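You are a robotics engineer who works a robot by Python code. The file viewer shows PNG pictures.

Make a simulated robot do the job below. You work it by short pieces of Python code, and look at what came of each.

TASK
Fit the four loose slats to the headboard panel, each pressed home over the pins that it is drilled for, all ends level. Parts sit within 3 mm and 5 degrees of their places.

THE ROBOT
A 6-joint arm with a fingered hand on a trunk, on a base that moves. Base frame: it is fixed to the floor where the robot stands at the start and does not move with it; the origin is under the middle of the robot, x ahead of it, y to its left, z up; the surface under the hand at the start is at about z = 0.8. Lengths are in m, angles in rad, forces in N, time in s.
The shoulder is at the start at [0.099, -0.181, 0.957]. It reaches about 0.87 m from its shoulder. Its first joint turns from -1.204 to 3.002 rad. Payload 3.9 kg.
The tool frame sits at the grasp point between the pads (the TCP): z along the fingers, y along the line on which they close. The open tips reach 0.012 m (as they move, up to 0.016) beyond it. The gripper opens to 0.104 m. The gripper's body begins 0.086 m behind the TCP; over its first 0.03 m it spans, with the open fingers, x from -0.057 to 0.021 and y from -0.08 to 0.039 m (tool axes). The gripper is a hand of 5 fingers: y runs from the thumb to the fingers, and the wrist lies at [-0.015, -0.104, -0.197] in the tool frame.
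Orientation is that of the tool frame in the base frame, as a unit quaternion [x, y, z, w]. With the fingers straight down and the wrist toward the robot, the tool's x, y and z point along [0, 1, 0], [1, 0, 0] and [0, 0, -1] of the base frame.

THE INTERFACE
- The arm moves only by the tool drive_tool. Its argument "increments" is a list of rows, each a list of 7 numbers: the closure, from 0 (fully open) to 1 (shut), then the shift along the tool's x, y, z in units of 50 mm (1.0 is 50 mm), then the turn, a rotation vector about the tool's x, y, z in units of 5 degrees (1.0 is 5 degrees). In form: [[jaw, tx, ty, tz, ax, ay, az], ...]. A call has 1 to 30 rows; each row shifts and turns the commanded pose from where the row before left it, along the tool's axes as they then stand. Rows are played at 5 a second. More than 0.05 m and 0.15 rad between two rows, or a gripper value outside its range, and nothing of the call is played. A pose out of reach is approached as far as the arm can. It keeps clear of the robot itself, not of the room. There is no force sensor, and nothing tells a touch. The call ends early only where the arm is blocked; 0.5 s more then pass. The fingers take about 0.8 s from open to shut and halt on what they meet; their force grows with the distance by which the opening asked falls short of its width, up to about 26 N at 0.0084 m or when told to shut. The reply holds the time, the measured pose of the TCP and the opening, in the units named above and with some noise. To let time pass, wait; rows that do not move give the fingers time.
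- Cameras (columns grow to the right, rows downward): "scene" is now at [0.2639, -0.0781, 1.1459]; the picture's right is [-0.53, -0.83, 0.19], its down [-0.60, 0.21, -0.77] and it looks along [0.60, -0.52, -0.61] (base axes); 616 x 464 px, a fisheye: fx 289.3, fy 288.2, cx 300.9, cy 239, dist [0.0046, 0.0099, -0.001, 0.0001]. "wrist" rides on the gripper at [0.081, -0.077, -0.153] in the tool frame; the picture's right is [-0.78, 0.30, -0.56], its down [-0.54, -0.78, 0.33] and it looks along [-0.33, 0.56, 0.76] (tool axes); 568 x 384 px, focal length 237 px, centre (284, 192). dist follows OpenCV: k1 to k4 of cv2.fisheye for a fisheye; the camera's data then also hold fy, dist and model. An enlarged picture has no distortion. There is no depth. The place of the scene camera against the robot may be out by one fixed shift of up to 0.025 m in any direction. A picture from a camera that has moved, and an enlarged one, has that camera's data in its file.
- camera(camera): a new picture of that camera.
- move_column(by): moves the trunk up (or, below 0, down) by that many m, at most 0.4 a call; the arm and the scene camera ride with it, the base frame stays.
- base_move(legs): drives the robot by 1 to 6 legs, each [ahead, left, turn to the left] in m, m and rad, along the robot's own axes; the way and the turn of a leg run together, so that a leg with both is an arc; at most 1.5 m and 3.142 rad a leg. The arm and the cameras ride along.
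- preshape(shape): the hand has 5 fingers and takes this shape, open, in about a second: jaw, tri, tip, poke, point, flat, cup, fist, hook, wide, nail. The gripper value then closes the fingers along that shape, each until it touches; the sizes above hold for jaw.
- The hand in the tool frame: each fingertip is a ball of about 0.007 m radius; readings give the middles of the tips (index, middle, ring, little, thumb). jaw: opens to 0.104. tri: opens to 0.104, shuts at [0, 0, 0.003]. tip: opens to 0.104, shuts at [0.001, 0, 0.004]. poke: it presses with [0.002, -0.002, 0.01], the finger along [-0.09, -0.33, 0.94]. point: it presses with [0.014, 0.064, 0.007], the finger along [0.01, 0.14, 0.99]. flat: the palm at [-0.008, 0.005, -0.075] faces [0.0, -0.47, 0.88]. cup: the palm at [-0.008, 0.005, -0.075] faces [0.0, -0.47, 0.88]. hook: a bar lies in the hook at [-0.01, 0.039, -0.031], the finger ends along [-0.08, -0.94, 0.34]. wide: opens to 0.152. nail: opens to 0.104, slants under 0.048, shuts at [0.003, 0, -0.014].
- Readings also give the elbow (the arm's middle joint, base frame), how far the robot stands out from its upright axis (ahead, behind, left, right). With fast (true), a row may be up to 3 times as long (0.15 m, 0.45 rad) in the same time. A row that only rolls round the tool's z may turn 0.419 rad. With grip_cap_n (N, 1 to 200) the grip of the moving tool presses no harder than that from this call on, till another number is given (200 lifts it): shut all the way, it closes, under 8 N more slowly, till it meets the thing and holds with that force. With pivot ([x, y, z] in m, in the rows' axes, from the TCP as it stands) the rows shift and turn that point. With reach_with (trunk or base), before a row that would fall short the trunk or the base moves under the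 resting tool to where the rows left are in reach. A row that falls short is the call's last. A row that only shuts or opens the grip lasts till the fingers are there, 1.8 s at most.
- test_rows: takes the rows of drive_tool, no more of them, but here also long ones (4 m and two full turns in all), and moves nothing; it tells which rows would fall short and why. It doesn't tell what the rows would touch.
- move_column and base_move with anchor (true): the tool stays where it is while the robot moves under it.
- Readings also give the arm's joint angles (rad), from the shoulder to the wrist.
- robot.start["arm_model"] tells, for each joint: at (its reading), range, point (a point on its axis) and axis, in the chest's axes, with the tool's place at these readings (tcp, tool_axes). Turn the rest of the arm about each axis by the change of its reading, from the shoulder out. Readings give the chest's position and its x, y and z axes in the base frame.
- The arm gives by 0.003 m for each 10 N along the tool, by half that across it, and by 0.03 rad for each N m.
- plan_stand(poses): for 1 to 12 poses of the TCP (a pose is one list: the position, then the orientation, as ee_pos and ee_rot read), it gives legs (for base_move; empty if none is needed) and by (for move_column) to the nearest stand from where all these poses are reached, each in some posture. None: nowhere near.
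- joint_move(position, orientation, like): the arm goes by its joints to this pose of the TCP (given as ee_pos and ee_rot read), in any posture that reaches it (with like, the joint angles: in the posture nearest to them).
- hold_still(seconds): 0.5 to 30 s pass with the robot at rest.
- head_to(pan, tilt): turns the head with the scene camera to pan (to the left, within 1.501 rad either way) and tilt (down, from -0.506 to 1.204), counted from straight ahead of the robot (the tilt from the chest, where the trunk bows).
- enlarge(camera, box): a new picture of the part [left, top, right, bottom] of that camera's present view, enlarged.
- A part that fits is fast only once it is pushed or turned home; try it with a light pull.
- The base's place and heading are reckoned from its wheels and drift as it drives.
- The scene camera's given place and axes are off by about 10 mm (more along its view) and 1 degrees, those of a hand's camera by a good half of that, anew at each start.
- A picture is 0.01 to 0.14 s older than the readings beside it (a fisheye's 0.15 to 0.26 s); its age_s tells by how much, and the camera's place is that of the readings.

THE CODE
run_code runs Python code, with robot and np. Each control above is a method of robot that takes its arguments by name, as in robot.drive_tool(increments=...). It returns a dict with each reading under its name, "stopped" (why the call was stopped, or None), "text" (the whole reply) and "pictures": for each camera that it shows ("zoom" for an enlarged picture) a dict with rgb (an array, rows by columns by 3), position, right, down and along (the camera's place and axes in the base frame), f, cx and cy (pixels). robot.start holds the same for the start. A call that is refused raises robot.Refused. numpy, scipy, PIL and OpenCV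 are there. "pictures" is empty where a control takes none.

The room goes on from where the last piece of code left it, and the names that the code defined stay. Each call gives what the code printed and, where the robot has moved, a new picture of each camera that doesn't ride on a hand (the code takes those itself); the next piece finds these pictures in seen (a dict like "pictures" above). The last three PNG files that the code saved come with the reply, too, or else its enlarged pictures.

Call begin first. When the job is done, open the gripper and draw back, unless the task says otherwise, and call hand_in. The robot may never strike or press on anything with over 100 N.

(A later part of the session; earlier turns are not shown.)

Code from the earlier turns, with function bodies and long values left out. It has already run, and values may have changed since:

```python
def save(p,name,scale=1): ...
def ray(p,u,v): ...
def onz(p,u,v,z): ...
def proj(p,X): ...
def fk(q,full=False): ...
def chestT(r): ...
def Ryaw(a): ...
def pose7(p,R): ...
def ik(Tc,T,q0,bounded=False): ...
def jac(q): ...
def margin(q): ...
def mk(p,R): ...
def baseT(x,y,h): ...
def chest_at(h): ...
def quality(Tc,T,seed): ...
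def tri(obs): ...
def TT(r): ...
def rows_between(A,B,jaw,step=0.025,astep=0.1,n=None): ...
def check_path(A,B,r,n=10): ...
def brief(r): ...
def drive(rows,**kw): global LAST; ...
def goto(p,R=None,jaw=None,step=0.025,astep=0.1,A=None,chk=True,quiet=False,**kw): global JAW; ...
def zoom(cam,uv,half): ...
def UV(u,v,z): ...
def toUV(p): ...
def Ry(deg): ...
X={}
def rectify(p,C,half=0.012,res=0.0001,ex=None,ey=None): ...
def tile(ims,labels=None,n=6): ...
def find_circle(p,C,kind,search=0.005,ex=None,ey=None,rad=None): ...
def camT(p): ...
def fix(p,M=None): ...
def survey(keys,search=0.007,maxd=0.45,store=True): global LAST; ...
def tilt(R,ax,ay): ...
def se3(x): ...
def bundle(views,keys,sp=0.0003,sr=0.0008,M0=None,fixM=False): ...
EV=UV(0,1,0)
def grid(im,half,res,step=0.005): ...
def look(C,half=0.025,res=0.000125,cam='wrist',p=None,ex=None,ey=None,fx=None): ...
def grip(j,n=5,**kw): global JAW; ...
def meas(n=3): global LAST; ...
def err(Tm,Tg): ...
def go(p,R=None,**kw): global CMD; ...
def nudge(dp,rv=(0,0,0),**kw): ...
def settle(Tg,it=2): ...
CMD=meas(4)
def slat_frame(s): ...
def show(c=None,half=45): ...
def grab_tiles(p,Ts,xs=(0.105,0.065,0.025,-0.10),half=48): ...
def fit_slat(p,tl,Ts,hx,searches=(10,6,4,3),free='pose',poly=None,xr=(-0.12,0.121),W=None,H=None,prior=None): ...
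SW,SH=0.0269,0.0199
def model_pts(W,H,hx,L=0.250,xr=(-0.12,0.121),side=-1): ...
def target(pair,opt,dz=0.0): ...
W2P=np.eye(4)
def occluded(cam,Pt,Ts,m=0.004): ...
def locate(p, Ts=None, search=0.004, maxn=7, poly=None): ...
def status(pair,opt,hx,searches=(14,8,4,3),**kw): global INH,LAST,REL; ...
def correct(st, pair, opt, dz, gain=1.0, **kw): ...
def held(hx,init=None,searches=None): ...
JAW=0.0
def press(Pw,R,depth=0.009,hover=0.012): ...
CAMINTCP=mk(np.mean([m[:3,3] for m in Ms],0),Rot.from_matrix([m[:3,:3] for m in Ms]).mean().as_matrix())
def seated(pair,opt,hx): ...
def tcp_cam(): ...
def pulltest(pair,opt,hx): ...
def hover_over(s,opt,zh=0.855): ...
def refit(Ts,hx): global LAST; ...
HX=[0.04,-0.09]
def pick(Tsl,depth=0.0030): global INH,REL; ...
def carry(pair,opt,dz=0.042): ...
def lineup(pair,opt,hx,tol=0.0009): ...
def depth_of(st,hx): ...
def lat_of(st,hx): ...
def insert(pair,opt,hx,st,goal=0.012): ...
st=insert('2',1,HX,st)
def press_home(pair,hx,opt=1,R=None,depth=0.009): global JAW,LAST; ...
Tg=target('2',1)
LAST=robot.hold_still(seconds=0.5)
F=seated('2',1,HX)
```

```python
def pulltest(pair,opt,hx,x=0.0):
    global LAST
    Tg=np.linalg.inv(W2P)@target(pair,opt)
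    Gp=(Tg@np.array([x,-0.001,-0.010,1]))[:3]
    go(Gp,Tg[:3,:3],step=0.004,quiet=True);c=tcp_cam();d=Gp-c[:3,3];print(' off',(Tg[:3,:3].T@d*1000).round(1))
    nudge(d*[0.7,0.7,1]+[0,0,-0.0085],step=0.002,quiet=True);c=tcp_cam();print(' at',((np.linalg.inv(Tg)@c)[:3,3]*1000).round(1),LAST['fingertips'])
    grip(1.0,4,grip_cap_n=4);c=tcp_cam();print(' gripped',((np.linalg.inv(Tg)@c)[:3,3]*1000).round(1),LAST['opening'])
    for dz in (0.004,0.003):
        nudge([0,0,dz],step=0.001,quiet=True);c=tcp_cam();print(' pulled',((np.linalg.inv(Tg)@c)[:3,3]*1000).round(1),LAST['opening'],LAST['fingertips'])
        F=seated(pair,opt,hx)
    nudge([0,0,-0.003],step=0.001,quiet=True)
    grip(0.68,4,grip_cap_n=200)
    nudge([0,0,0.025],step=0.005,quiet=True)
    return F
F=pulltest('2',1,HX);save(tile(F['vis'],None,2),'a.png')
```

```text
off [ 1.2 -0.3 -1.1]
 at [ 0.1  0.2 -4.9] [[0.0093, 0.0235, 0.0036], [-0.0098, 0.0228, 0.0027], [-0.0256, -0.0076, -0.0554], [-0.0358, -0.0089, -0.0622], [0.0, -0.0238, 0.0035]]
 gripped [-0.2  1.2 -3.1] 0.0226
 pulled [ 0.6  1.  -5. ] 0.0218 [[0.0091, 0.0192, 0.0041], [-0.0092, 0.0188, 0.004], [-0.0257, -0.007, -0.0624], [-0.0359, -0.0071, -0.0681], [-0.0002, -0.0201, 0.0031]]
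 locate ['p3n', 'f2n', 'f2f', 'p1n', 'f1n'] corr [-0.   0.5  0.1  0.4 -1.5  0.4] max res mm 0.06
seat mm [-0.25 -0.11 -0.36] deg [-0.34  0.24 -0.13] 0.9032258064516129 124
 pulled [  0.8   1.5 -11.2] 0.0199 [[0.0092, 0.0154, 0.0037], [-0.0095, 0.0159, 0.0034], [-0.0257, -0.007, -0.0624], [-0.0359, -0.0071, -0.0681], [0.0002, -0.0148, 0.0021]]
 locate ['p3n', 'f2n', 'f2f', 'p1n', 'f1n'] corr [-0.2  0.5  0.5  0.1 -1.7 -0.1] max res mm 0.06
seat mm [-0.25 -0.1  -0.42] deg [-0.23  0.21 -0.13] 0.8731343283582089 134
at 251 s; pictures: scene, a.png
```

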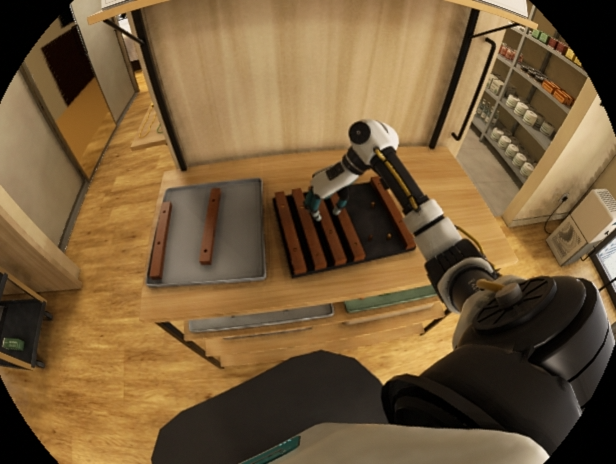

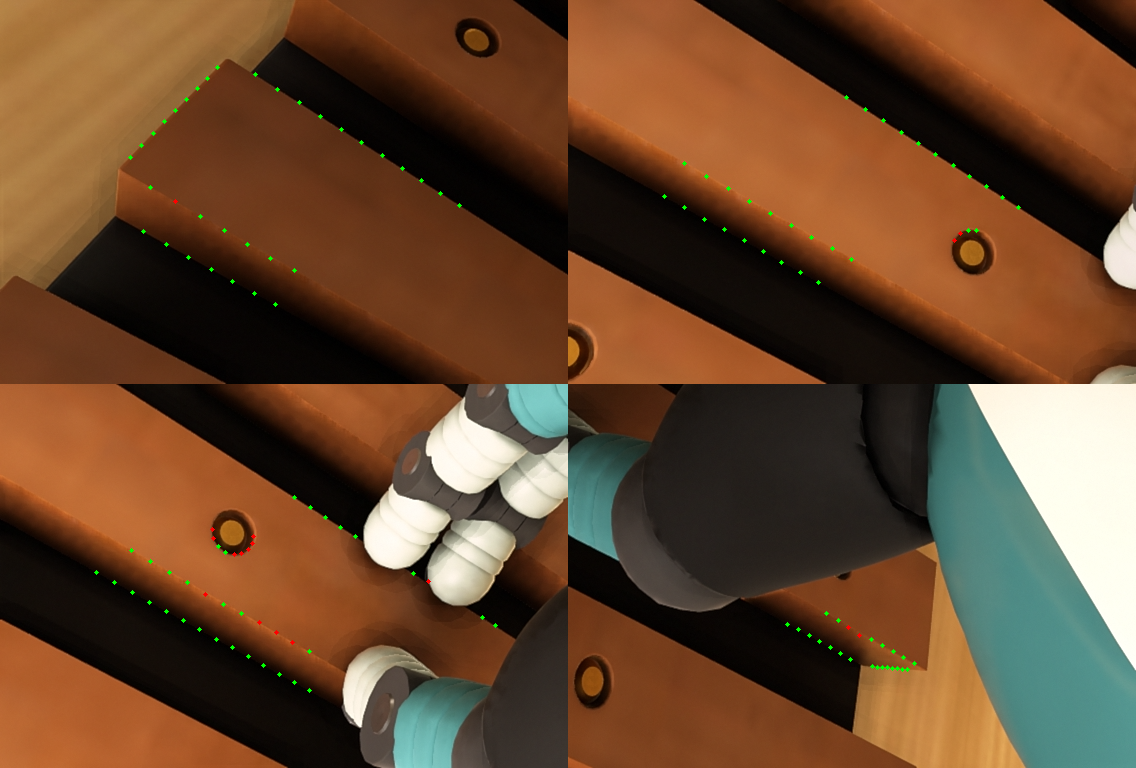

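```python
Tc0=chestT(LAST)
for dh in (0,0.04,0.07):
    Tc=Tc0.copy();Tc[2,3]+=dh
    for pr,(u,v,z) in [('turn',(0.72,-0.30,0.89)),('turn',(0.74,-0.36,0.89)),('p3',(0.678,-0.41,0.88)),('p3',(0.678,-0.41,0.84)),('p4',(0.678,-0.458,0.88))]:
        q=np.array(LAST['joint angles']);row=[]
        for yaw in (90,60,30,0,-30,-60,-90):
            m,q2,s=quality(Tc,mk(UV(u,v,z),Ry(yaw)),q)
            if m>-9: q=q2
            row.append('%5.2f/%.2f'%(m,s))
        print(dh,pr,(u,v,z),' '.join(row))
X['s3n']+=0.004*EV;X['s3f']+=0.003*EV
Ts=hover_over('3',1);HX=[0.095,-0.075]
F=refit(Ts,HX);save(tile(F['vis'],None,2),'a.png');save(F['p'],'b.png',1.5)
```

```text
0 turn (0.72, -0.3, 0.89)  0.25/0.09  0.56/0.10  0.66/0.11  0.58/0.11  0.46/0.13  0.29/0.14  0.07/0.12
0 turn (0.74, -0.36, 0.89)  0.24/0.07  0.59/0.09  0.77/0.10  0.67/0.11  0.50/0.12  0.32/0.13  0.12/0.12
0 p3 (0.678, -0.41, 0.88)  0.37/0.07  0.83/0.06  0.63/0.05  0.55/0.07  0.52/0.09  0.26/0.11  0.03/0.13
0 p3 (0.678, -0.41, 0.84)  0.39/0.07  0.86/0.08  0.71/0.08  0.64/0.09  0.63/0.11  0.37/0.12  0.13/0.13
0 p4 (0.678, -0.458, 0.88)  0.34/0.06  0.90/0.06  0.71/0.03  0.61/0.04  0.61/0.07  0.30/0.10  0.06/0.11
0.04 turn (0.72, -0.3, 0.89)  0.31/0.09  0.62/0.11  0.75/0.12  0.69/0.13  0.52/0.14  0.38/0.14  0.16/0.12
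0.04 turn (0.74, -0.36, 0.89)  0.31/0.06  0.64/0.09  0.84/0.11  0.78/0.12  0.62/0.13  0.42/0.13  0.21/0.11
0.04 p3 (0.678, -0.41, 0.88)  0.39/0.07  0.86/0.08  0.71/0.08  0.64/0.09  0.63/0.11  0.37/0.12  0.13/0.13
0.04 p3 (0.678, -0.41, 0.84)  0.42/0.07  0.85/0.08  0.82/0.09  0.75/0.11  0.75/0.12  0.49/0.13  0.24/0.12
0.04 p4 (0.678, -0.458, 0.88)  0.36/0.06  0.87/0.07  0.79/0.06  0.70/0.07  0.71/0.09  0.41/0.11  0.16/0.12
0.07 turn (0.72, -0.3, 0.89)  0.36/0.08  0.67/0.11  0.82/0.13  0.67/0.13  0.51/0.14  0.43/0.13  0.23/0.11
0.07 turn (0.74, -0.36, 0.89)  0.36/0.05  0.69/0.09  0.89/0.11  0.84/0.13  0.68/0.13  0.50/0.13  0.29/0.10
0.07 p3 (0.678, -0.41, 0.88)  0.41/0.07  0.85/0.08  0.79/0.09  0.72/0.10  0.72/0.12  0.46/0.13  0.21/0.12
0.07 p3 (0.678, -0.41, 0.84)  0.45/0.06  0.86/0.09  0.90/0.10  0.84/0.12  0.80/0.13  0.58/0.13  0.32/0.12
0.07 p4 (0.678, -0.458, 0.88)  0.38/0.06  0.86/0.07  0.87/0.08  0.78/0.09  0.80/0.11  0.50/0.12  0.25/0.12
margin 0.26915748310364784 0.06495874294246769 [ 0.8127 -0.085   0.      0.8518  0.5089 -1.3303 -1.1011]
t 256.9 pos [0.7246, -0.2329, 0.8556] yaw 63.76 z-axis [ 0.004 -0.001 -1.   ] open 0.0402 q [0.792, -0.096, 0.0, 1.018, 0.482, -1.452, -1.028] stopped None
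refit mm [-0.46  1.92  1.25] deg [ 0.44 -0.43  0.58] 1.0 144 top z 0.8224226507370843
at 257 s; pictures: scene, a.png, b.png
```

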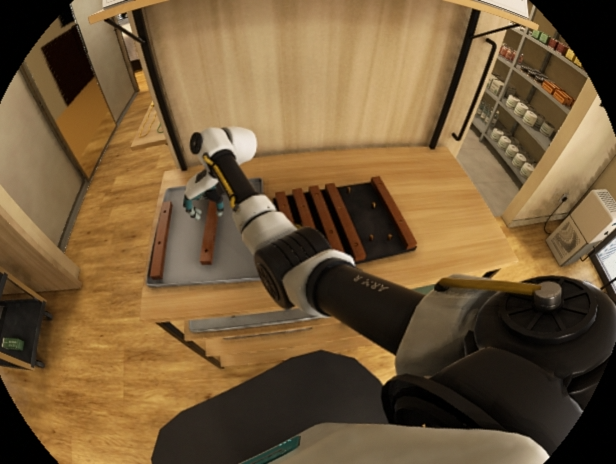

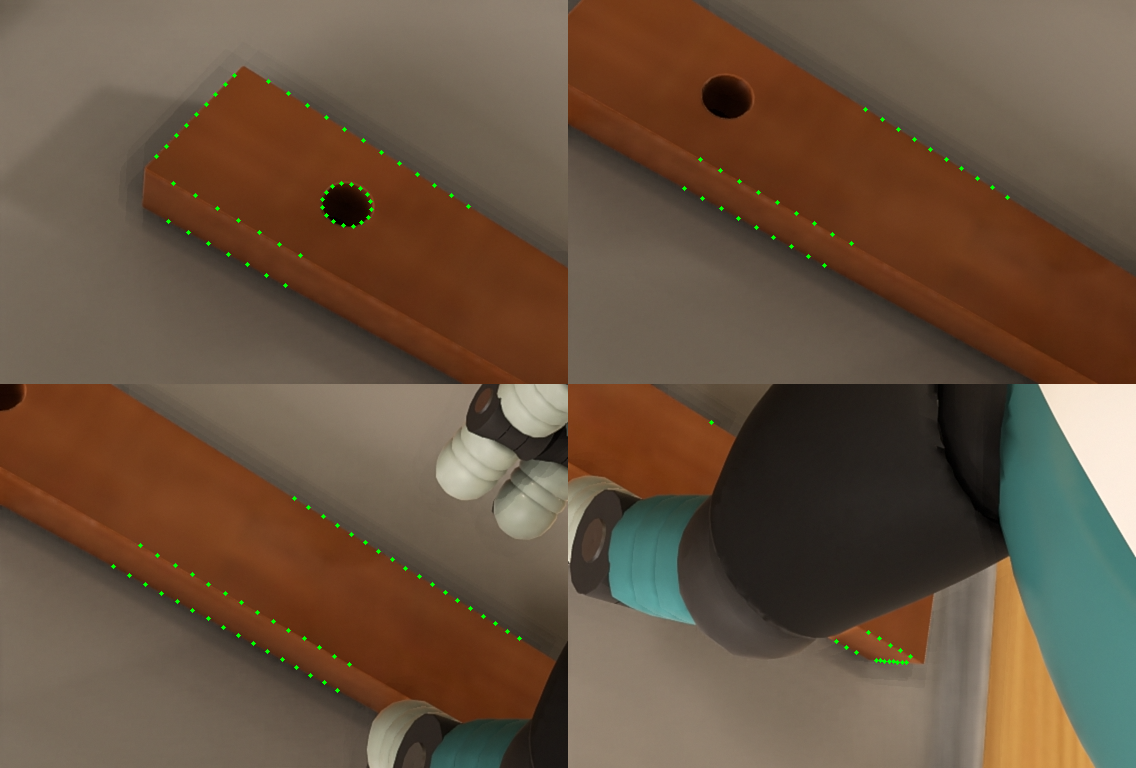

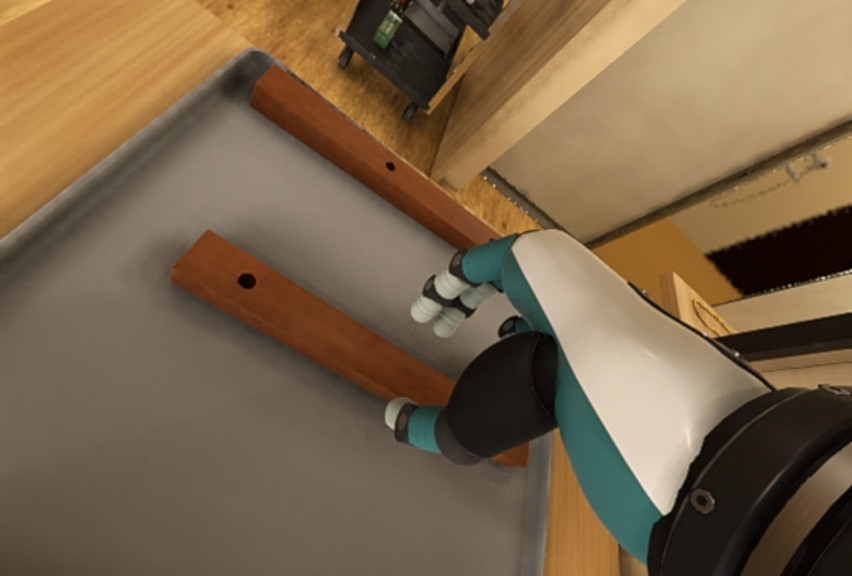

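```python
Tsl=F['T'].copy();Tsl[2,3]=0.823
pick(Tsl,depth=0.004)
go(UV(0.72,-0.32,0.90),Ry(80),step=0.015,astep=0.05)
F=held(HX[:1]);REL=F['rel'];INH=CAMINTCP@REL
LAST=robot.move_column(by=0.06,anchor=True);print(LAST['text'])
CMD=meas(3)
F=held(HX[:1],REL);REL=F['rel'];INH=CAMINTCP@REL
save(F['p'],'a.png',1.5)
```

```text
off [ 0.1 -0.4 10.8]
 at [ 0.3 -1.1  4.7] [[0.0089, 0.0293, 0.0038], [-0.0084, 0.029, 0.0041], [-0.0253, -0.0069, -0.0567], [-0.037, -0.0085, -0.0613], [0.0, -0.0298, 0.003]]
 open 0.02 [[0.0087, 0.0181, 0.004], [-0.0097, 0.0181, 0.0041], [-0.0244, -0.005, -0.0651], [-0.0367, -0.0051, -0.0703], [0.0007, -0.018, 0.0028]]
t 266.4 pos [0.7228, -0.2308, 0.8953] yaw 63.76 z-axis [ 0.004 -0.001 -1.   ] open 0.0191 q [0.803, -0.105, 0.0, 1.122, 0.469, -1.55, -0.97] stopped None
t 271.2 pos [0.6007, -0.5092, 0.8986] yaw 63.76 z-axis [ 0.004 -0.001 -1.   ] open 0.0187 q [0.456, 0.635, 0.0, 1.518, 1.196, -1.641, -1.005] stopped None
in hand mm [ 0.5   0.35 -5.38] deg [0.31 1.01 1.97] med 0.16 inl 0.94 n 130 tries 4 tips [  7.8  17.    4.   -7.3  16.5   4.4   2.3 -18.3   3.8]
time: 272.9
ee_pos: [0.6009, -0.5091, 0.8982]
ee_rot: [0.227, 0.974, 0.0, 0.002]
opening: 0.0188
shape: tri
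fingertips: [[0.0078, 0.017, 0.004], [-0.0073, 0.0165, 0.0044], [-0.0244, -0.005, -0.0651], [-0.0367, -0.0051, -0.0703], [0.0015, -0.0175, 0.0033]]
joint angles: [0.436, 0.553, 0.0, 1.353, 1.112, -1.562, -1.152]
elbow: [0.2681, -0.5046, 1.083]
trunk travel left (down, up): [-0.429, 0.028]
robot x, y, heading: [0.1096, -0.1527, 0.005]
stands out: [0.556, 0.303, 0.284, 0.511]
chest position: [0.0825, -0.155, 1.3273]
chest axes: [[1.0, 0.0057, -0.0038], [-0.0056, 1.0, 0.0035], [0.0038, -0.0034, 1.0]]
head pan, tilt: [-0.55, 0.948]
in hand mm [ 0.15  0.89 -4.43] deg [0.64 1.56 0.74] med 0.16 inl 0.93 n 121 tries 1 tips [  7.8  17.    4.   -7.3  16.5   4.4   1.5 -17.5   3.3]
at 274 s; pictures: scene, a.png
```

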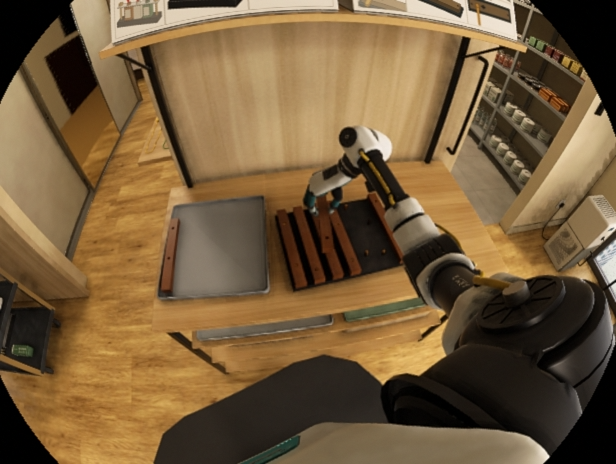

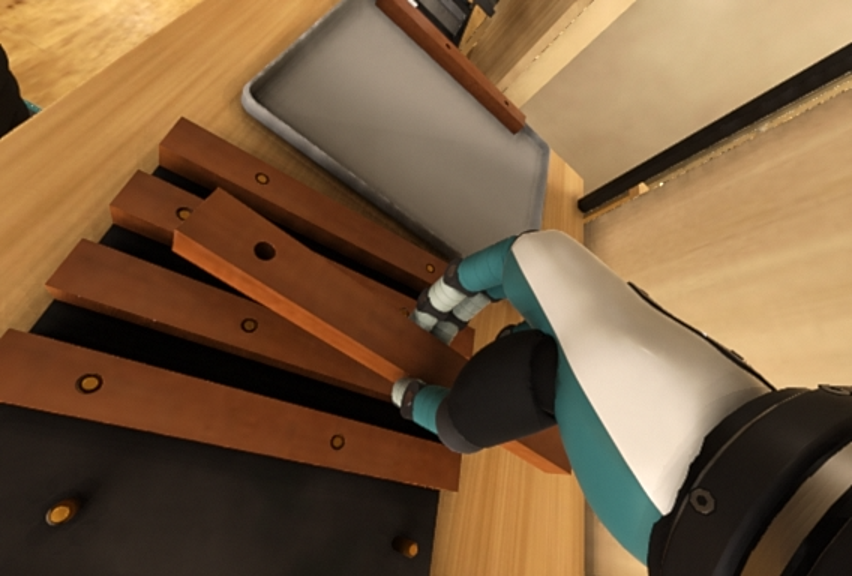

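```python
for yaw in (30,-20,-60,-90):
    go(UV(0.72,-0.34,0.90),Ry(yaw),step=0.015,astep=0.06)
F=held(HX[:1],REL);REL=F['rel'];INH=CAMINTCP@REL
carry('3',-1)
st=status('3',-1,HX)
save(st['vis'],'a.png');save(st['F']['p'],'b.png',1.5);save(tile(st['F']['vis'],None,2),'c.png')
```

```text
t 277.7 pos [0.5953, -0.5277, 0.9002] yaw 13.65 z-axis [ 0.004  0.005 -1.   ] open 0.0188 q [0.136, 0.576, 0.0, 1.707, 0.691, -1.175, -0.164] stopped None
t 281.0 pos [0.5943, -0.5293, 0.8997] yaw -36.26 z-axis [ 0.004  0.004 -1.   ] open 0.0181 q [0.176, 0.278, 0.0, 1.686, -0.112, -1.339, 0.661] stopped None
t 283.7 pos [0.5962, -0.5281, 0.8991] yaw -76.33 z-axis [ 0.004  0.002 -1.   ] open 0.0181 q [0.349, 0.122, 0.0, 1.445, -0.504, -1.597, 1.243] stopped None
t 285.9 pos [0.5953, -0.5282, 0.8992] yaw -106.44 z-axis [-0.004  0.001 -1.   ] open 0.0181 q [0.522, 0.091, 0.0, 1.171, -0.565, -1.822, 1.705] stopped None
in hand mm [-0.87 -0.17 -4.45] deg [0.77 0.77 0.64] med 0.25 inl 0.98 n 129 tries 1 tips [  8.9  16.8   4.3  -6.9  17.9   3.7   1.2 -17.7   2.7]
t 288.8 pos [0.5362, -0.5845, 0.8764] yaw -105.87 z-axis [-0.015 -0.008 -1.   ] open 0.0185 q [0.332, 0.232, 0.0, 1.351, -0.44, -1.81, 1.679] stopped None
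in hand mm [-0.51  0.21 -4.59] deg [0.33 1.03 1.86] med 0.12 inl 0.98 n 130 tries 1 tips [  8.9  16.8   4.3  -6.9  17.9   3.7   1.6 -19.4   2.9]
 locate ['p2f', 'f2f', 'p4f', 'f3f', 'f2n'] corr [ 0.3 -0.5 -0.1 -0.9 -0.8 -0.2] max res mm 0.08
 hole x=0.095 bottom: along 0.88 across 2.00 mm, above pin top 23.3 mm
 hole x=-0.075 bottom: along 0.93 across -1.84 mm, above pin top 22.3 mm
 slat rot deg [-0.29  0.34  1.29] tcp [0.5362, -0.5847, 0.8767] open 0.0185
at 289 s; pictures: scene, a.png, b.png, c.png
```

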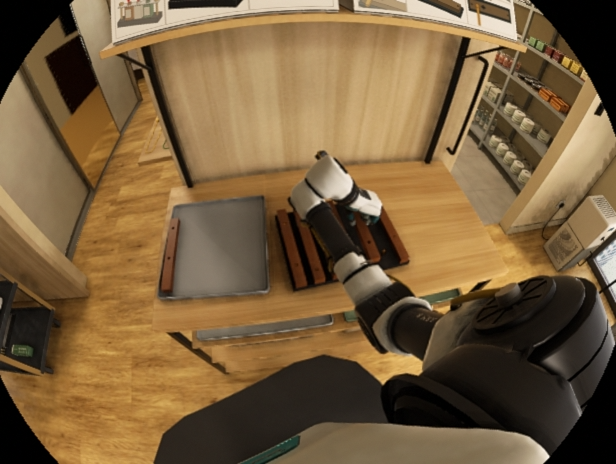

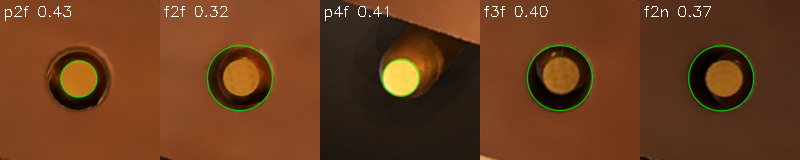

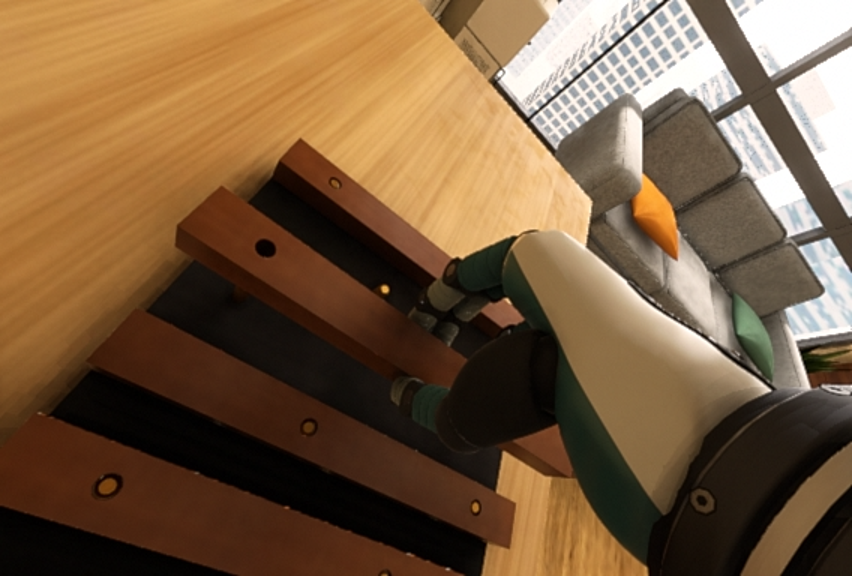

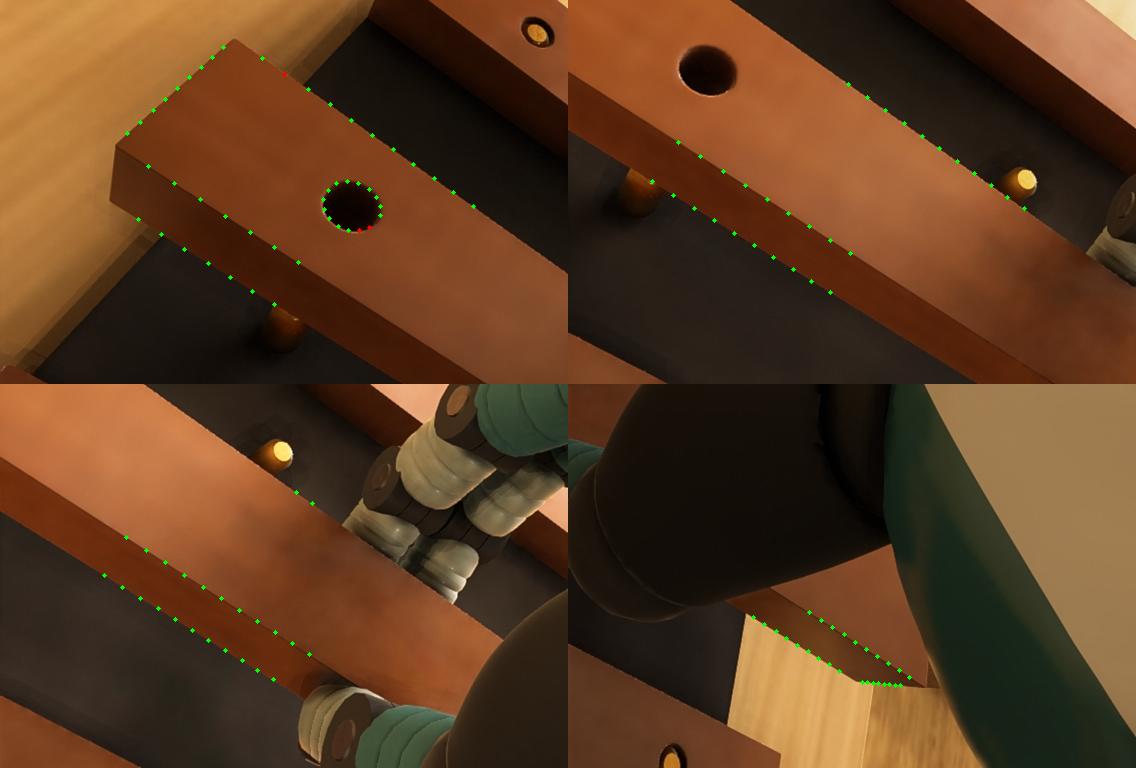

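```python
st=lineup('3',-1,HX)
if lat_of(st,HX)<0.0011:
    st=insert('3',-1,HX,st)
pw=show()
```

```text
in hand mm [-0.54 -0.06 -5.2 ] deg [0.35 0.46 1.69] med 0.14 inl 0.98 n 129 tries 1 tips [  8.9  16.8   4.3  -6.9  17.9   3.7   1.2 -19.    2.7]
 locate ['p2f', 'f2f', 'p4f', 'f3f', 'f2n'] corr [ 0.3 -0.5 -0.1 -0.8 -0.7 -0.3] max res mm 0.07
 hole x=0.095 bottom: along 0.73 across 1.47 mm, above pin top 23.3 mm
 hole x=-0.075 bottom: along 0.76 across -1.87 mm, above pin top 23.7 mm
 slat rot deg [-0.26 -0.12  1.13] tcp [0.5362, -0.5847, 0.8768] open 0.0185
 correct mm [ -0.9  -0.2 -12.1] mrad [ 3.7 -3.3 19.7]
in hand mm [-1.1   0.25 -4.92] deg [0.5  0.81 1.58] med 0.09 inl 0.96 n 131 tries 1 tips [  8.9  16.8   4.3  -6.9  17.9   3.7   1.2 -19.    2.7]
 locate ['p2f', 'f2f', 'p4f', 'f3f', 'f2n'] corr [ 0.1 -0.5  0.2  1.2 -2.1  0.2] max res mm 0.08
 hole x=0.095 bottom: along -0.59 across -0.45 mm, above pin top 11.6 mm
 hole x=-0.075 bottom: along -0.59 across -0.14 mm, above pin top 10.5 mm
 slat rot deg [ 0.43  0.35 -0.1 ] tcp [0.535, -0.584, 0.865] open 0.0185
 correct mm [ 0.6 -0.4 -6.6] mrad [-5.5  8.1 -1.8]
in hand mm [-0.39 -0.4  -4.22] deg [0.77 0.89 1.45] med 0.09 inl 0.97 n 131 tries 1 tips [  8.9  16.8   4.3  -6.9  17.9   3.7   1.2 -19.    2.7]
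 locate ['p2f', 'f2f', 'p4f', 'f3f', 'f2n'] corr [ 0.  -0.6 -0.6 -0.1 -0.2  1.7] max res mm 0.10
 hole x=0.095 bottom: along 0.26 across 0.38 mm, above pin top 5.6 mm
 hole x=-0.075 bottom: along 0.26 across 0.68 mm, above pin top 4.9 mm
 slat rot deg [ 0.07  0.24 -0.1 ] tcp [0.5346, -0.5859, 0.8592] open 0.0185
in hand mm [-0.12  0.2  -3.89] deg [0.73 0.86 0.22] med 0.11 inl 0.95 n 128 tries 1 tips [  8.9  16.8   4.3  -6.9  17.9   3.7   0.6 -18.6   3.1]
 locate ['p2f', 'f2f', 'p4f', 'f3f', 'f2n'] corr [ 0.1 -0.  -0.4 -1.2 -1.4  0.1] max res mm 0.08
 hole x=0.095 bottom: along -0.79 across -2.46 mm, above pin top 2.2 mm
 hole x=-0.075 bottom: along -0.74 across 1.64 mm, above pin top 1.7 mm
 slat rot deg [ 0.16  0.18 -1.38] tcp [0.534, -0.5849, 0.8567] open 0.0183
CHECK
at 295 s; pictures: scene, a.png, b.png
```

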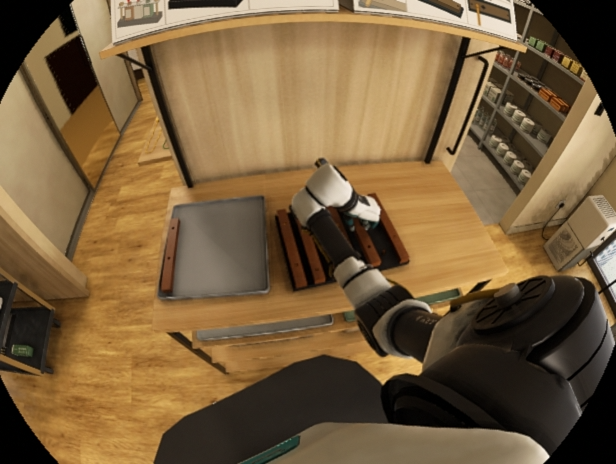

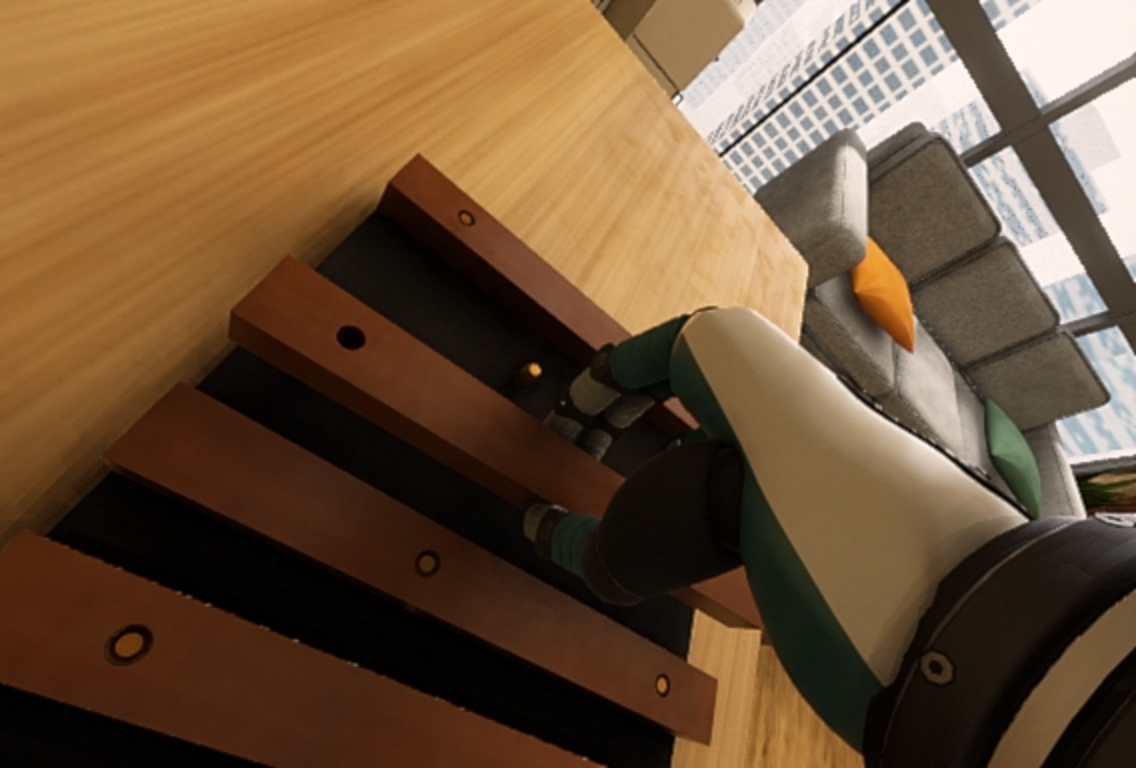

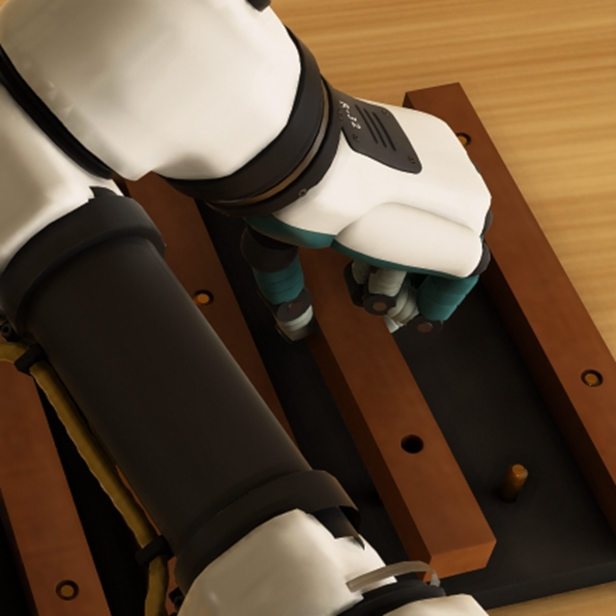

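```python
def engage(pair,opt,hx,st):
    for i in range(6):
        if st['F']['inl']<0.85: raise Exception('poor fit')
        if lat_of(st,hx)<0.0011: break
        correct(st,pair,opt,0.0218,gain=0.8,step=0.003,astep=0.02)
        st=status(pair,opt,hx)
    else: raise Exception('not aligned')
    d=np.mean(depth_of(st,hx))
    nudge([0,0,d-0.003],step=0.0015,quiet=True)
    return status(pair,opt,hx)
st=engage('3',-1,HX,st)
d=depth_of(st,HX)
if min(d)>0.001 and lat_of(st,HX)<0.0016: st=insert('3',-1,HX,st)
pw=show()
```

```text
correct mm [ 0.8 -0.3  0.3] mrad [ -1.7   3.8 -24.1]
in hand mm [-0.48 -1.18 -4.16] deg [0.58 0.84 0.43] med 0.11 inl 0.97 n 128 tries 1 tips [  8.9  16.8   4.3  -6.9  17.9   3.7   0.6 -18.6   3.1]
 locate ['p2f', 'f2f', 'p4f', 'f3f', 'f2n'] corr [ 0.5 -1.5 -0.4  0.1 -1.6 -0.8] max res mm 0.09
 hole x=0.095 bottom: along 0.30 across -0.21 mm, above pin top 1.7 mm
 hole x=-0.075 bottom: along 0.30 across 0.42 mm, above pin top 1.8 mm
 slat rot deg [-0.3  -0.02 -0.21] tcp [0.5348, -0.5852, 0.8555] open 0.0183
in hand mm [-0.12 -0.72 -2.76] deg [0.5  0.7  0.46] med 0.11 inl 0.96 n 128 tries 1 tips [  8.9  16.8   4.3  -6.9  17.9   3.7   0.6 -18.6   3.1]
 locate ['p2f', 'f2f', 'p4f', 'f3f', 'f2n'] corr [ 1.1 -0.7 -0.2 -0.2 -2.8  1.2] max res mm 0.08
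 hole x=0.095 bottom: along 0.34 across -0.13 mm, above pin top -2.9 mm
 hole x=-0.075 bottom: along 0.34 across -0.14 mm, above pin top -2.4 mm
 slat rot deg [-0.39 -0.16  0.  ] tcp [0.5354, -0.585, 0.8527] open 0.0183
in hand mm [-1.17 -0.06 -5.06] deg [0.62 0.8  0.43] med 0.11 inl 0.94 n 128 tries 1 tips [  8.9  16.8   4.3  -6.9  17.9   3.7   0.6 -18.6   3.1]
 locate ['p2f', 'f2f', 'p4f', 'f3f', 'f2n'] corr [-0.2 -1.1  0.   1.4 -2.   1.4] max res mm 0.09
 hole x=0.095 bottom: along 0.34 across 0.20 mm, above pin top -6.5 mm
 hole x=-0.075 bottom: along 0.34 across 0.36 mm, above pin top -6.3 mm
 slat rot deg [-0.36 -0.06 -0.05] tcp [0.5354, -0.5845, 0.8473] open 0.0183
in hand mm [-0.51  0.23 -4.69] deg [0.87 1.65 0.61] med 0.10 inl 0.97 n 129 tries 1 tips [  8.5  18.3   3.9  -8.7  17.3   5.1   0.6 -18.6   3.1]
 locate ['p2f', 'f2f', 'p4f', 'f3f', 'f2n'] corr [ 0.2 -1.  -0.  -0.6 -1.1  1.7] max res mm 0.09
 hole x=0.095 bottom: along -0.12 across -0.31 mm, above pin top -9.1 mm
 hole x=-0.075 bottom: along -0.10 across -0.24 mm, above pin top -11.2 mm
 slat rot deg [-0.05  0.73 -0.02] tcp [0.5348, -0.5838, 0.8435] open 0.0183
in hand mm [-0.22 -1.32 -2.77] deg [0.86 0.81 0.78] med 0.11 inl 0.98 n 129 tries 1 tips [  9.3  17.3   4.1  -8.6  17.3   3.8   1.5 -19.4   3. ]
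 locate ['p2f', 'f2f', 'p4f', 'f3f', 'f2n'] corr [ 0.6 -0.7 -0.2  0.8 -0.7  0.9] max res mm 0.10
 hole x=0.095 bottom: along -0.45 across 0.09 mm, above pin top -11.9 mm
 hole x=-0.075 bottom: along -0.45 across -0.22 mm, above pin top -11.5 mm
 slat rot deg [-0.13 -0.14  0.1 ] tcp [0.5344, -0.5854, 0.8437] open 0.0182
at 304 s; pictures: scene, a.png, b.png
```

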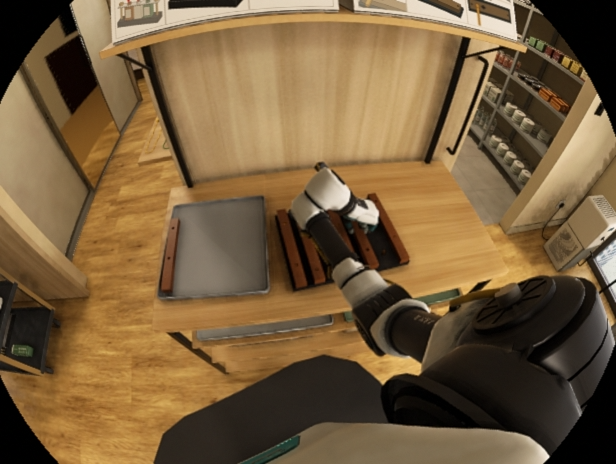

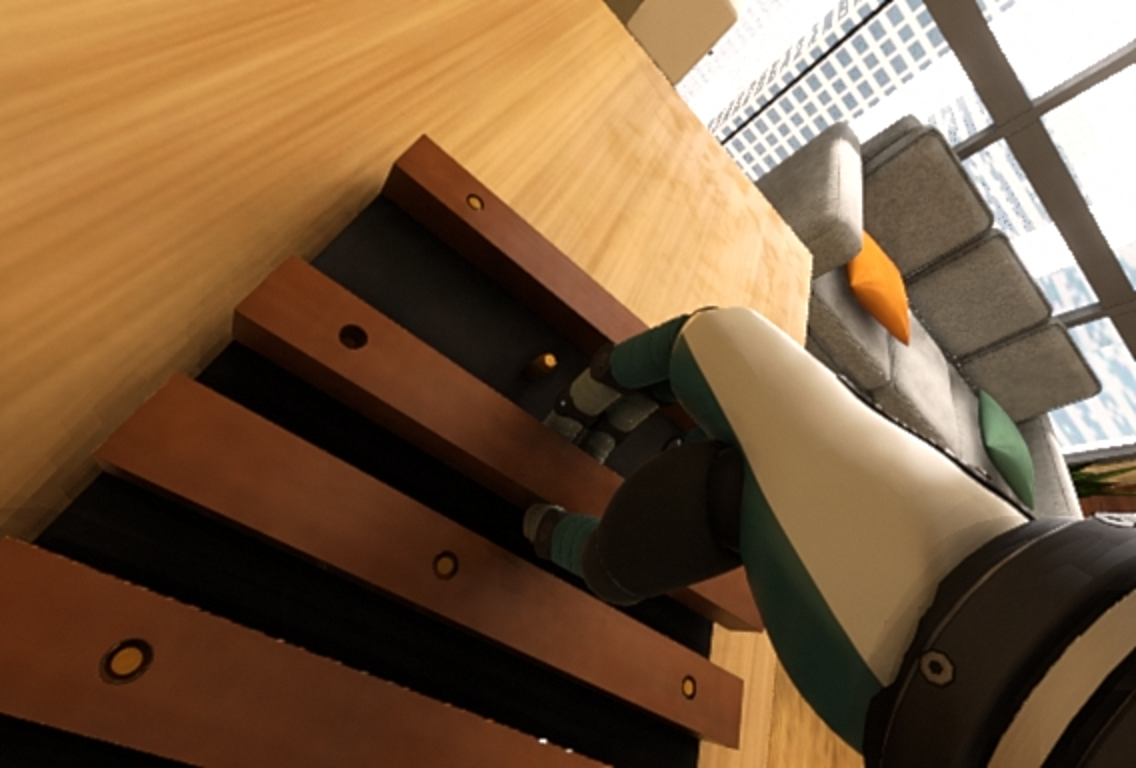

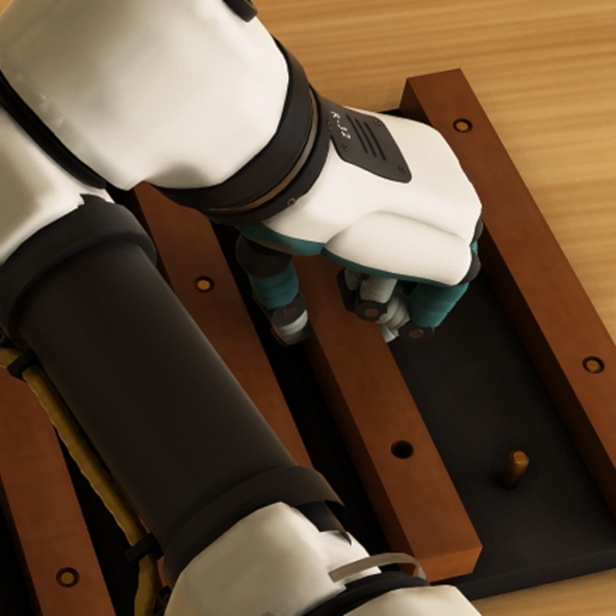

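```python
nudge([0,0,-0.001],quiet=True)
grip(0.68,4);print(LAST['opening'],LAST['fingertips'])
nudge([0,0,0.02],step=0.005);LAST=robot.hold_still(seconds=0.5)
F=seated('3',-1,HX);a=tile(F['vis'],None,2)
F=pulltest('3',-1,HX);save(a,'a.png');save(tile(F['vis'],None,2),'b.png')
```

```text
0.0326 [[0.0091, 0.0228, 0.0039], [-0.0089, 0.0242, 0.0038], [-0.0249, -0.0072, -0.0555], [-0.0366, -0.0081, -0.0628], [0.0003, -0.0232, 0.003]]
t 307.3 pos [0.5341, -0.5849, 0.8617] yaw -105.98 z-axis [-0.022 -0.013 -1.   ] open 0.0355 q [0.33, 0.222, 0.0, 1.304, -0.447, -1.773, 1.698] stopped None
 locate ['p2f', 'f2f', 'p4f', 'f3f', 'f2n'] corr [-0.1  0.7 -0.7  0.5 -1.3  1.1] max res mm 0.08
seat mm [-0.48  0.31  0.09] deg [ 0.    0.08 -0.09] 0.9863013698630136 146
 off [ 1.   0.6 -0.1]
 at [-0.7 -0.2 -2.2] [[0.0091, 0.0228, 0.0039], [-0.0089, 0.0242, 0.0038], [-0.0249, -0.0072, -0.0555], [-0.0366, -0.0081, -0.0628], [0.0004, -0.0232, 0.0039]]
 gripped [-0.6 -0.4 -2.3] 0.0235
 pulled [-0.2 -0.4 -7.2] 0.0226 [[0.0092, 0.0199, 0.0039], [-0.0084, 0.0194, 0.0035], [-0.0245, -0.0059, -0.0617], [-0.0361, -0.0069, -0.0675], [0.0002, -0.018, 0.0025]]
 locate ['p2f', 'f2f', 'p4f', 'f3f', 'f2n'] corr [-0.6  0.2 -0.1 -0.7 -0.9  2. ] max res mm 0.07
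seat mm [-0.12  0.04 -3.06] deg [ 0.85 -0.54 -0.01] 0.9767441860465116 129
 pulled [-0.3 -1.7 -9.2] 0.0226 [[0.0092, 0.0199, 0.0039], [-0.0084, 0.0194, 0.0035], [-0.0245, -0.0059, -0.0617], [-0.0361, -0.0069, -0.0675], [0.0002, -0.018, 0.0025]]
 locate ['p2f', 'f2f', 'p4f', 'f3f', 'f2n'] corr [ 0.4 -1.  -0.3  1.6 -2.6  1. ] max res mm 0.08
seat mm [ 0.07  0.02 -6.25] deg [ 0.96 -0.47 -0.04] 0.9659090909090909 88
at 318 s; pictures: scene, a.png, b.png
```

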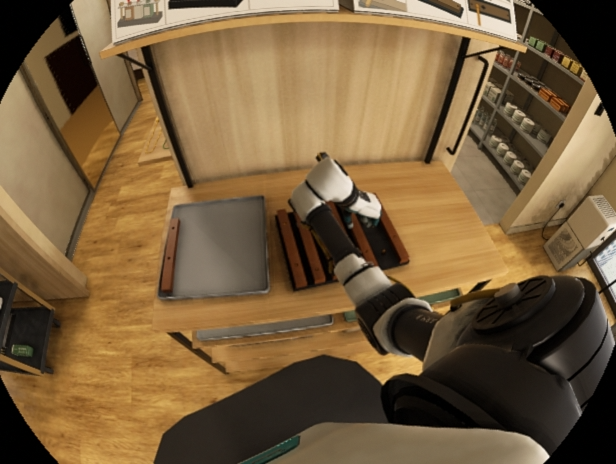

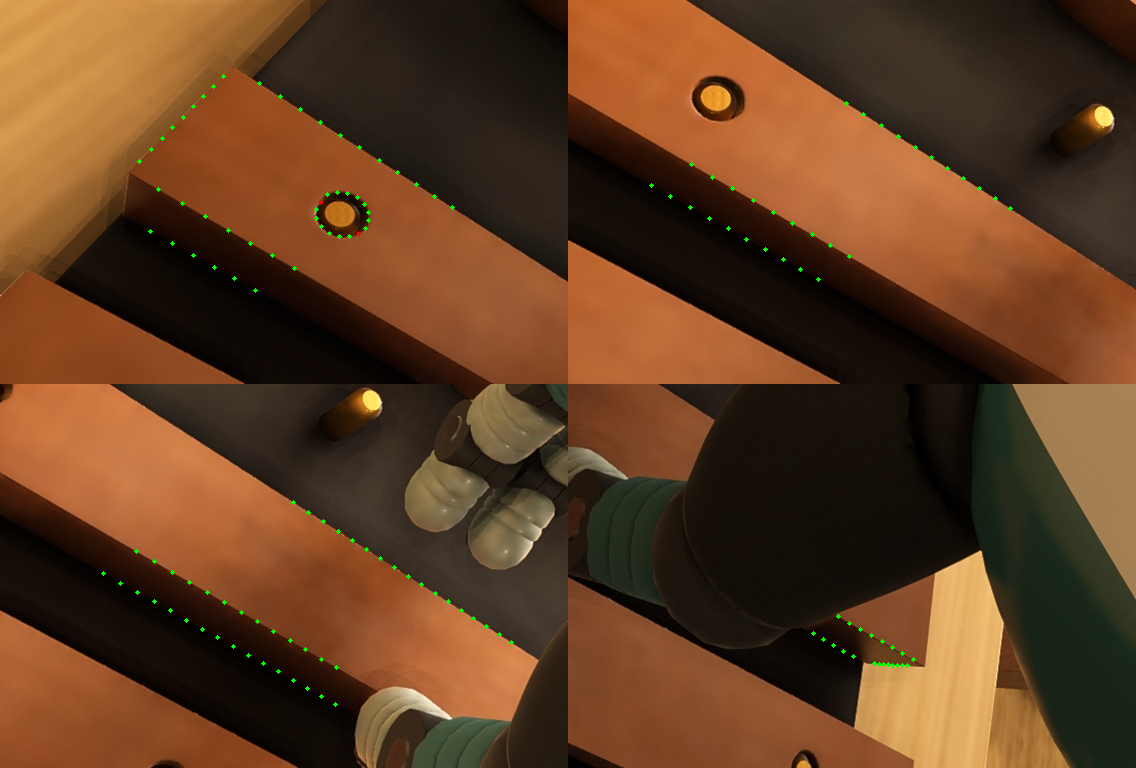

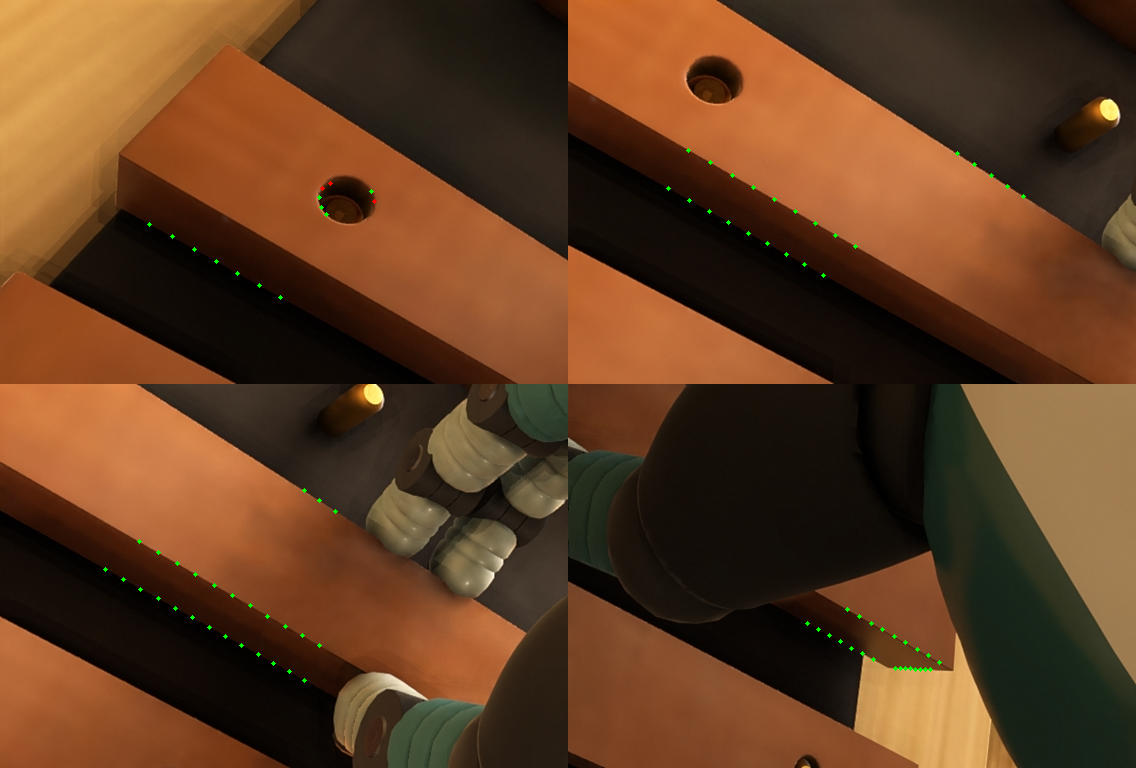

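```python
F=seated('3',-1,HX)
press_home('3',HX,opt=-1)
Tg=target('3',-1)
go((Tg@np.array([0,0,-0.055,1]))[:3],step=0.015,quiet=True)
LAST=robot.preshape(shape='tri');grip(0.68)
go((Tg@np.array([0,0,-0.025,1]))[:3],step=0.008);LAST=robot.hold_still(seconds=0.5)
F=seated('3',-1,HX)
F=pulltest('3',-1,HX);save(tile(F['vis'],None,2),'a.png')
```

```text
locate ['p2f', 'f2f', 'p4f', 'f3f', 'f2n'] corr [-1.  -0.5 -0.1 -0.5 -1.4  1.4] max res mm 0.06
seat mm [ 0.29 -0.03  0.08] deg [-0.01  0.09  0.1 ] 0.9862068965517241 145
  cmd -0 mm: tcp dz 1.1 cam dz 0.5 xy [ 0.8 -1.2] tip [0.1 1.  0.8] None
  cmd -3 mm: tcp dz 0.7 cam dz 0.7 xy [-0.5 -2.8] tip [1.  0.3 0.3] None
  cmd -6 mm: tcp dz 0.4 cam dz 0.3 xy [-1.1 -2.5] tip [ 0.7 -0.2  0.1] None
  cmd -9 mm: tcp dz 0.3 cam dz -0.0 xy [-1.9 -4. ] tip [ 1.2 -2.8 -0.2] None
  cmd -0 mm: tcp dz 1.6 cam dz 0.7 xy [-0.7  0.1] tip [ 0.6 -0.1 -0.7] None
  cmd -3 mm: tcp dz 0.5 cam dz -0.5 xy [-1.7 -0.1] tip [ 0.2 -1.3 -0.9] None
  cmd -6 mm: tcp dz 0.5 cam dz 0.2 xy [ 0.2 -0.9] tip [ 0.2 -1.3 -0.9] None
  cmd -9 mm: tcp dz 0.3 cam dz 0.4 xy [-1.3 -1.9] tip [ 1.8 -2.2 -1.5] None
t 347.5 pos [0.5355, -0.5833, 0.8637] yaw -106.44 z-axis [ 0. -0. -1.] open 0.0352 q [0.321, 0.232, 0.0, 1.332, -0.422, -1.778, 1.712] stopped None
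 locate ['p2f', 'f2f', 'p4f', 'f3f', 'f2n'] corr [ 0.3  0.4 -0.1  0.9 -1.8  2.3] max res mm 0.08
seat mm [-0.08  0.18 -0.21] deg [0.02 0.06 0.11] 0.9862068965517241 145
 off [-0.2 -0.4 -0.1]
 at [ 0.5 -1.8 -1.9] [[0.008, 0.0237, 0.0038], [-0.0082, 0.0238, 0.0038], [-0.0254, -0.0066, -0.0552], [-0.0359, -0.0076, -0.062], [0.0002, -0.0234, 0.0034]]
 gripped [-0.5 -1.9 -2. ] 0.0242
 pulled [-0.5 -1.9 -3.2] 0.0238 [[0.0083, 0.0213, 0.0048], [-0.0091, 0.021, 0.0037], [-0.0244, -0.006, -0.0619], [-0.0355, -0.0072, -0.0676], [-0.0005, -0.0168, 0.0027]]
 locate ['p2f', 'f2f', 'p4f', 'f3f', 'f2n'] corr [-0.2 -0.6 -0.9  0.3 -0.9  1.2] max res mm 0.08
seat mm [-0.05  0.21 -0.2 ] deg [0.03 0.09 0.12] 0.984375 128
 pulled [-0.4 -1.4 -9.2] 0.0242 [[0.0084, 0.0191, 0.0036], [-0.009, 0.0191, 0.0035], [-0.0261, -0.0045, -0.0627], [-0.0355, -0.0072, -0.0676], [0.0, -0.0139, 0.0022]]
 locate ['p2f', 'f2f', 'p4f', 'f3f', 'f2n'] corr [-0.1 -0.1 -0.8  1.6 -1.5  2.6] max res mm 0.09
seat mm [-0.07  0.2  -0.22] deg [0.04 0.1  0.12] 0.984375 128
at 358 s; pictures: scene, a.png
```

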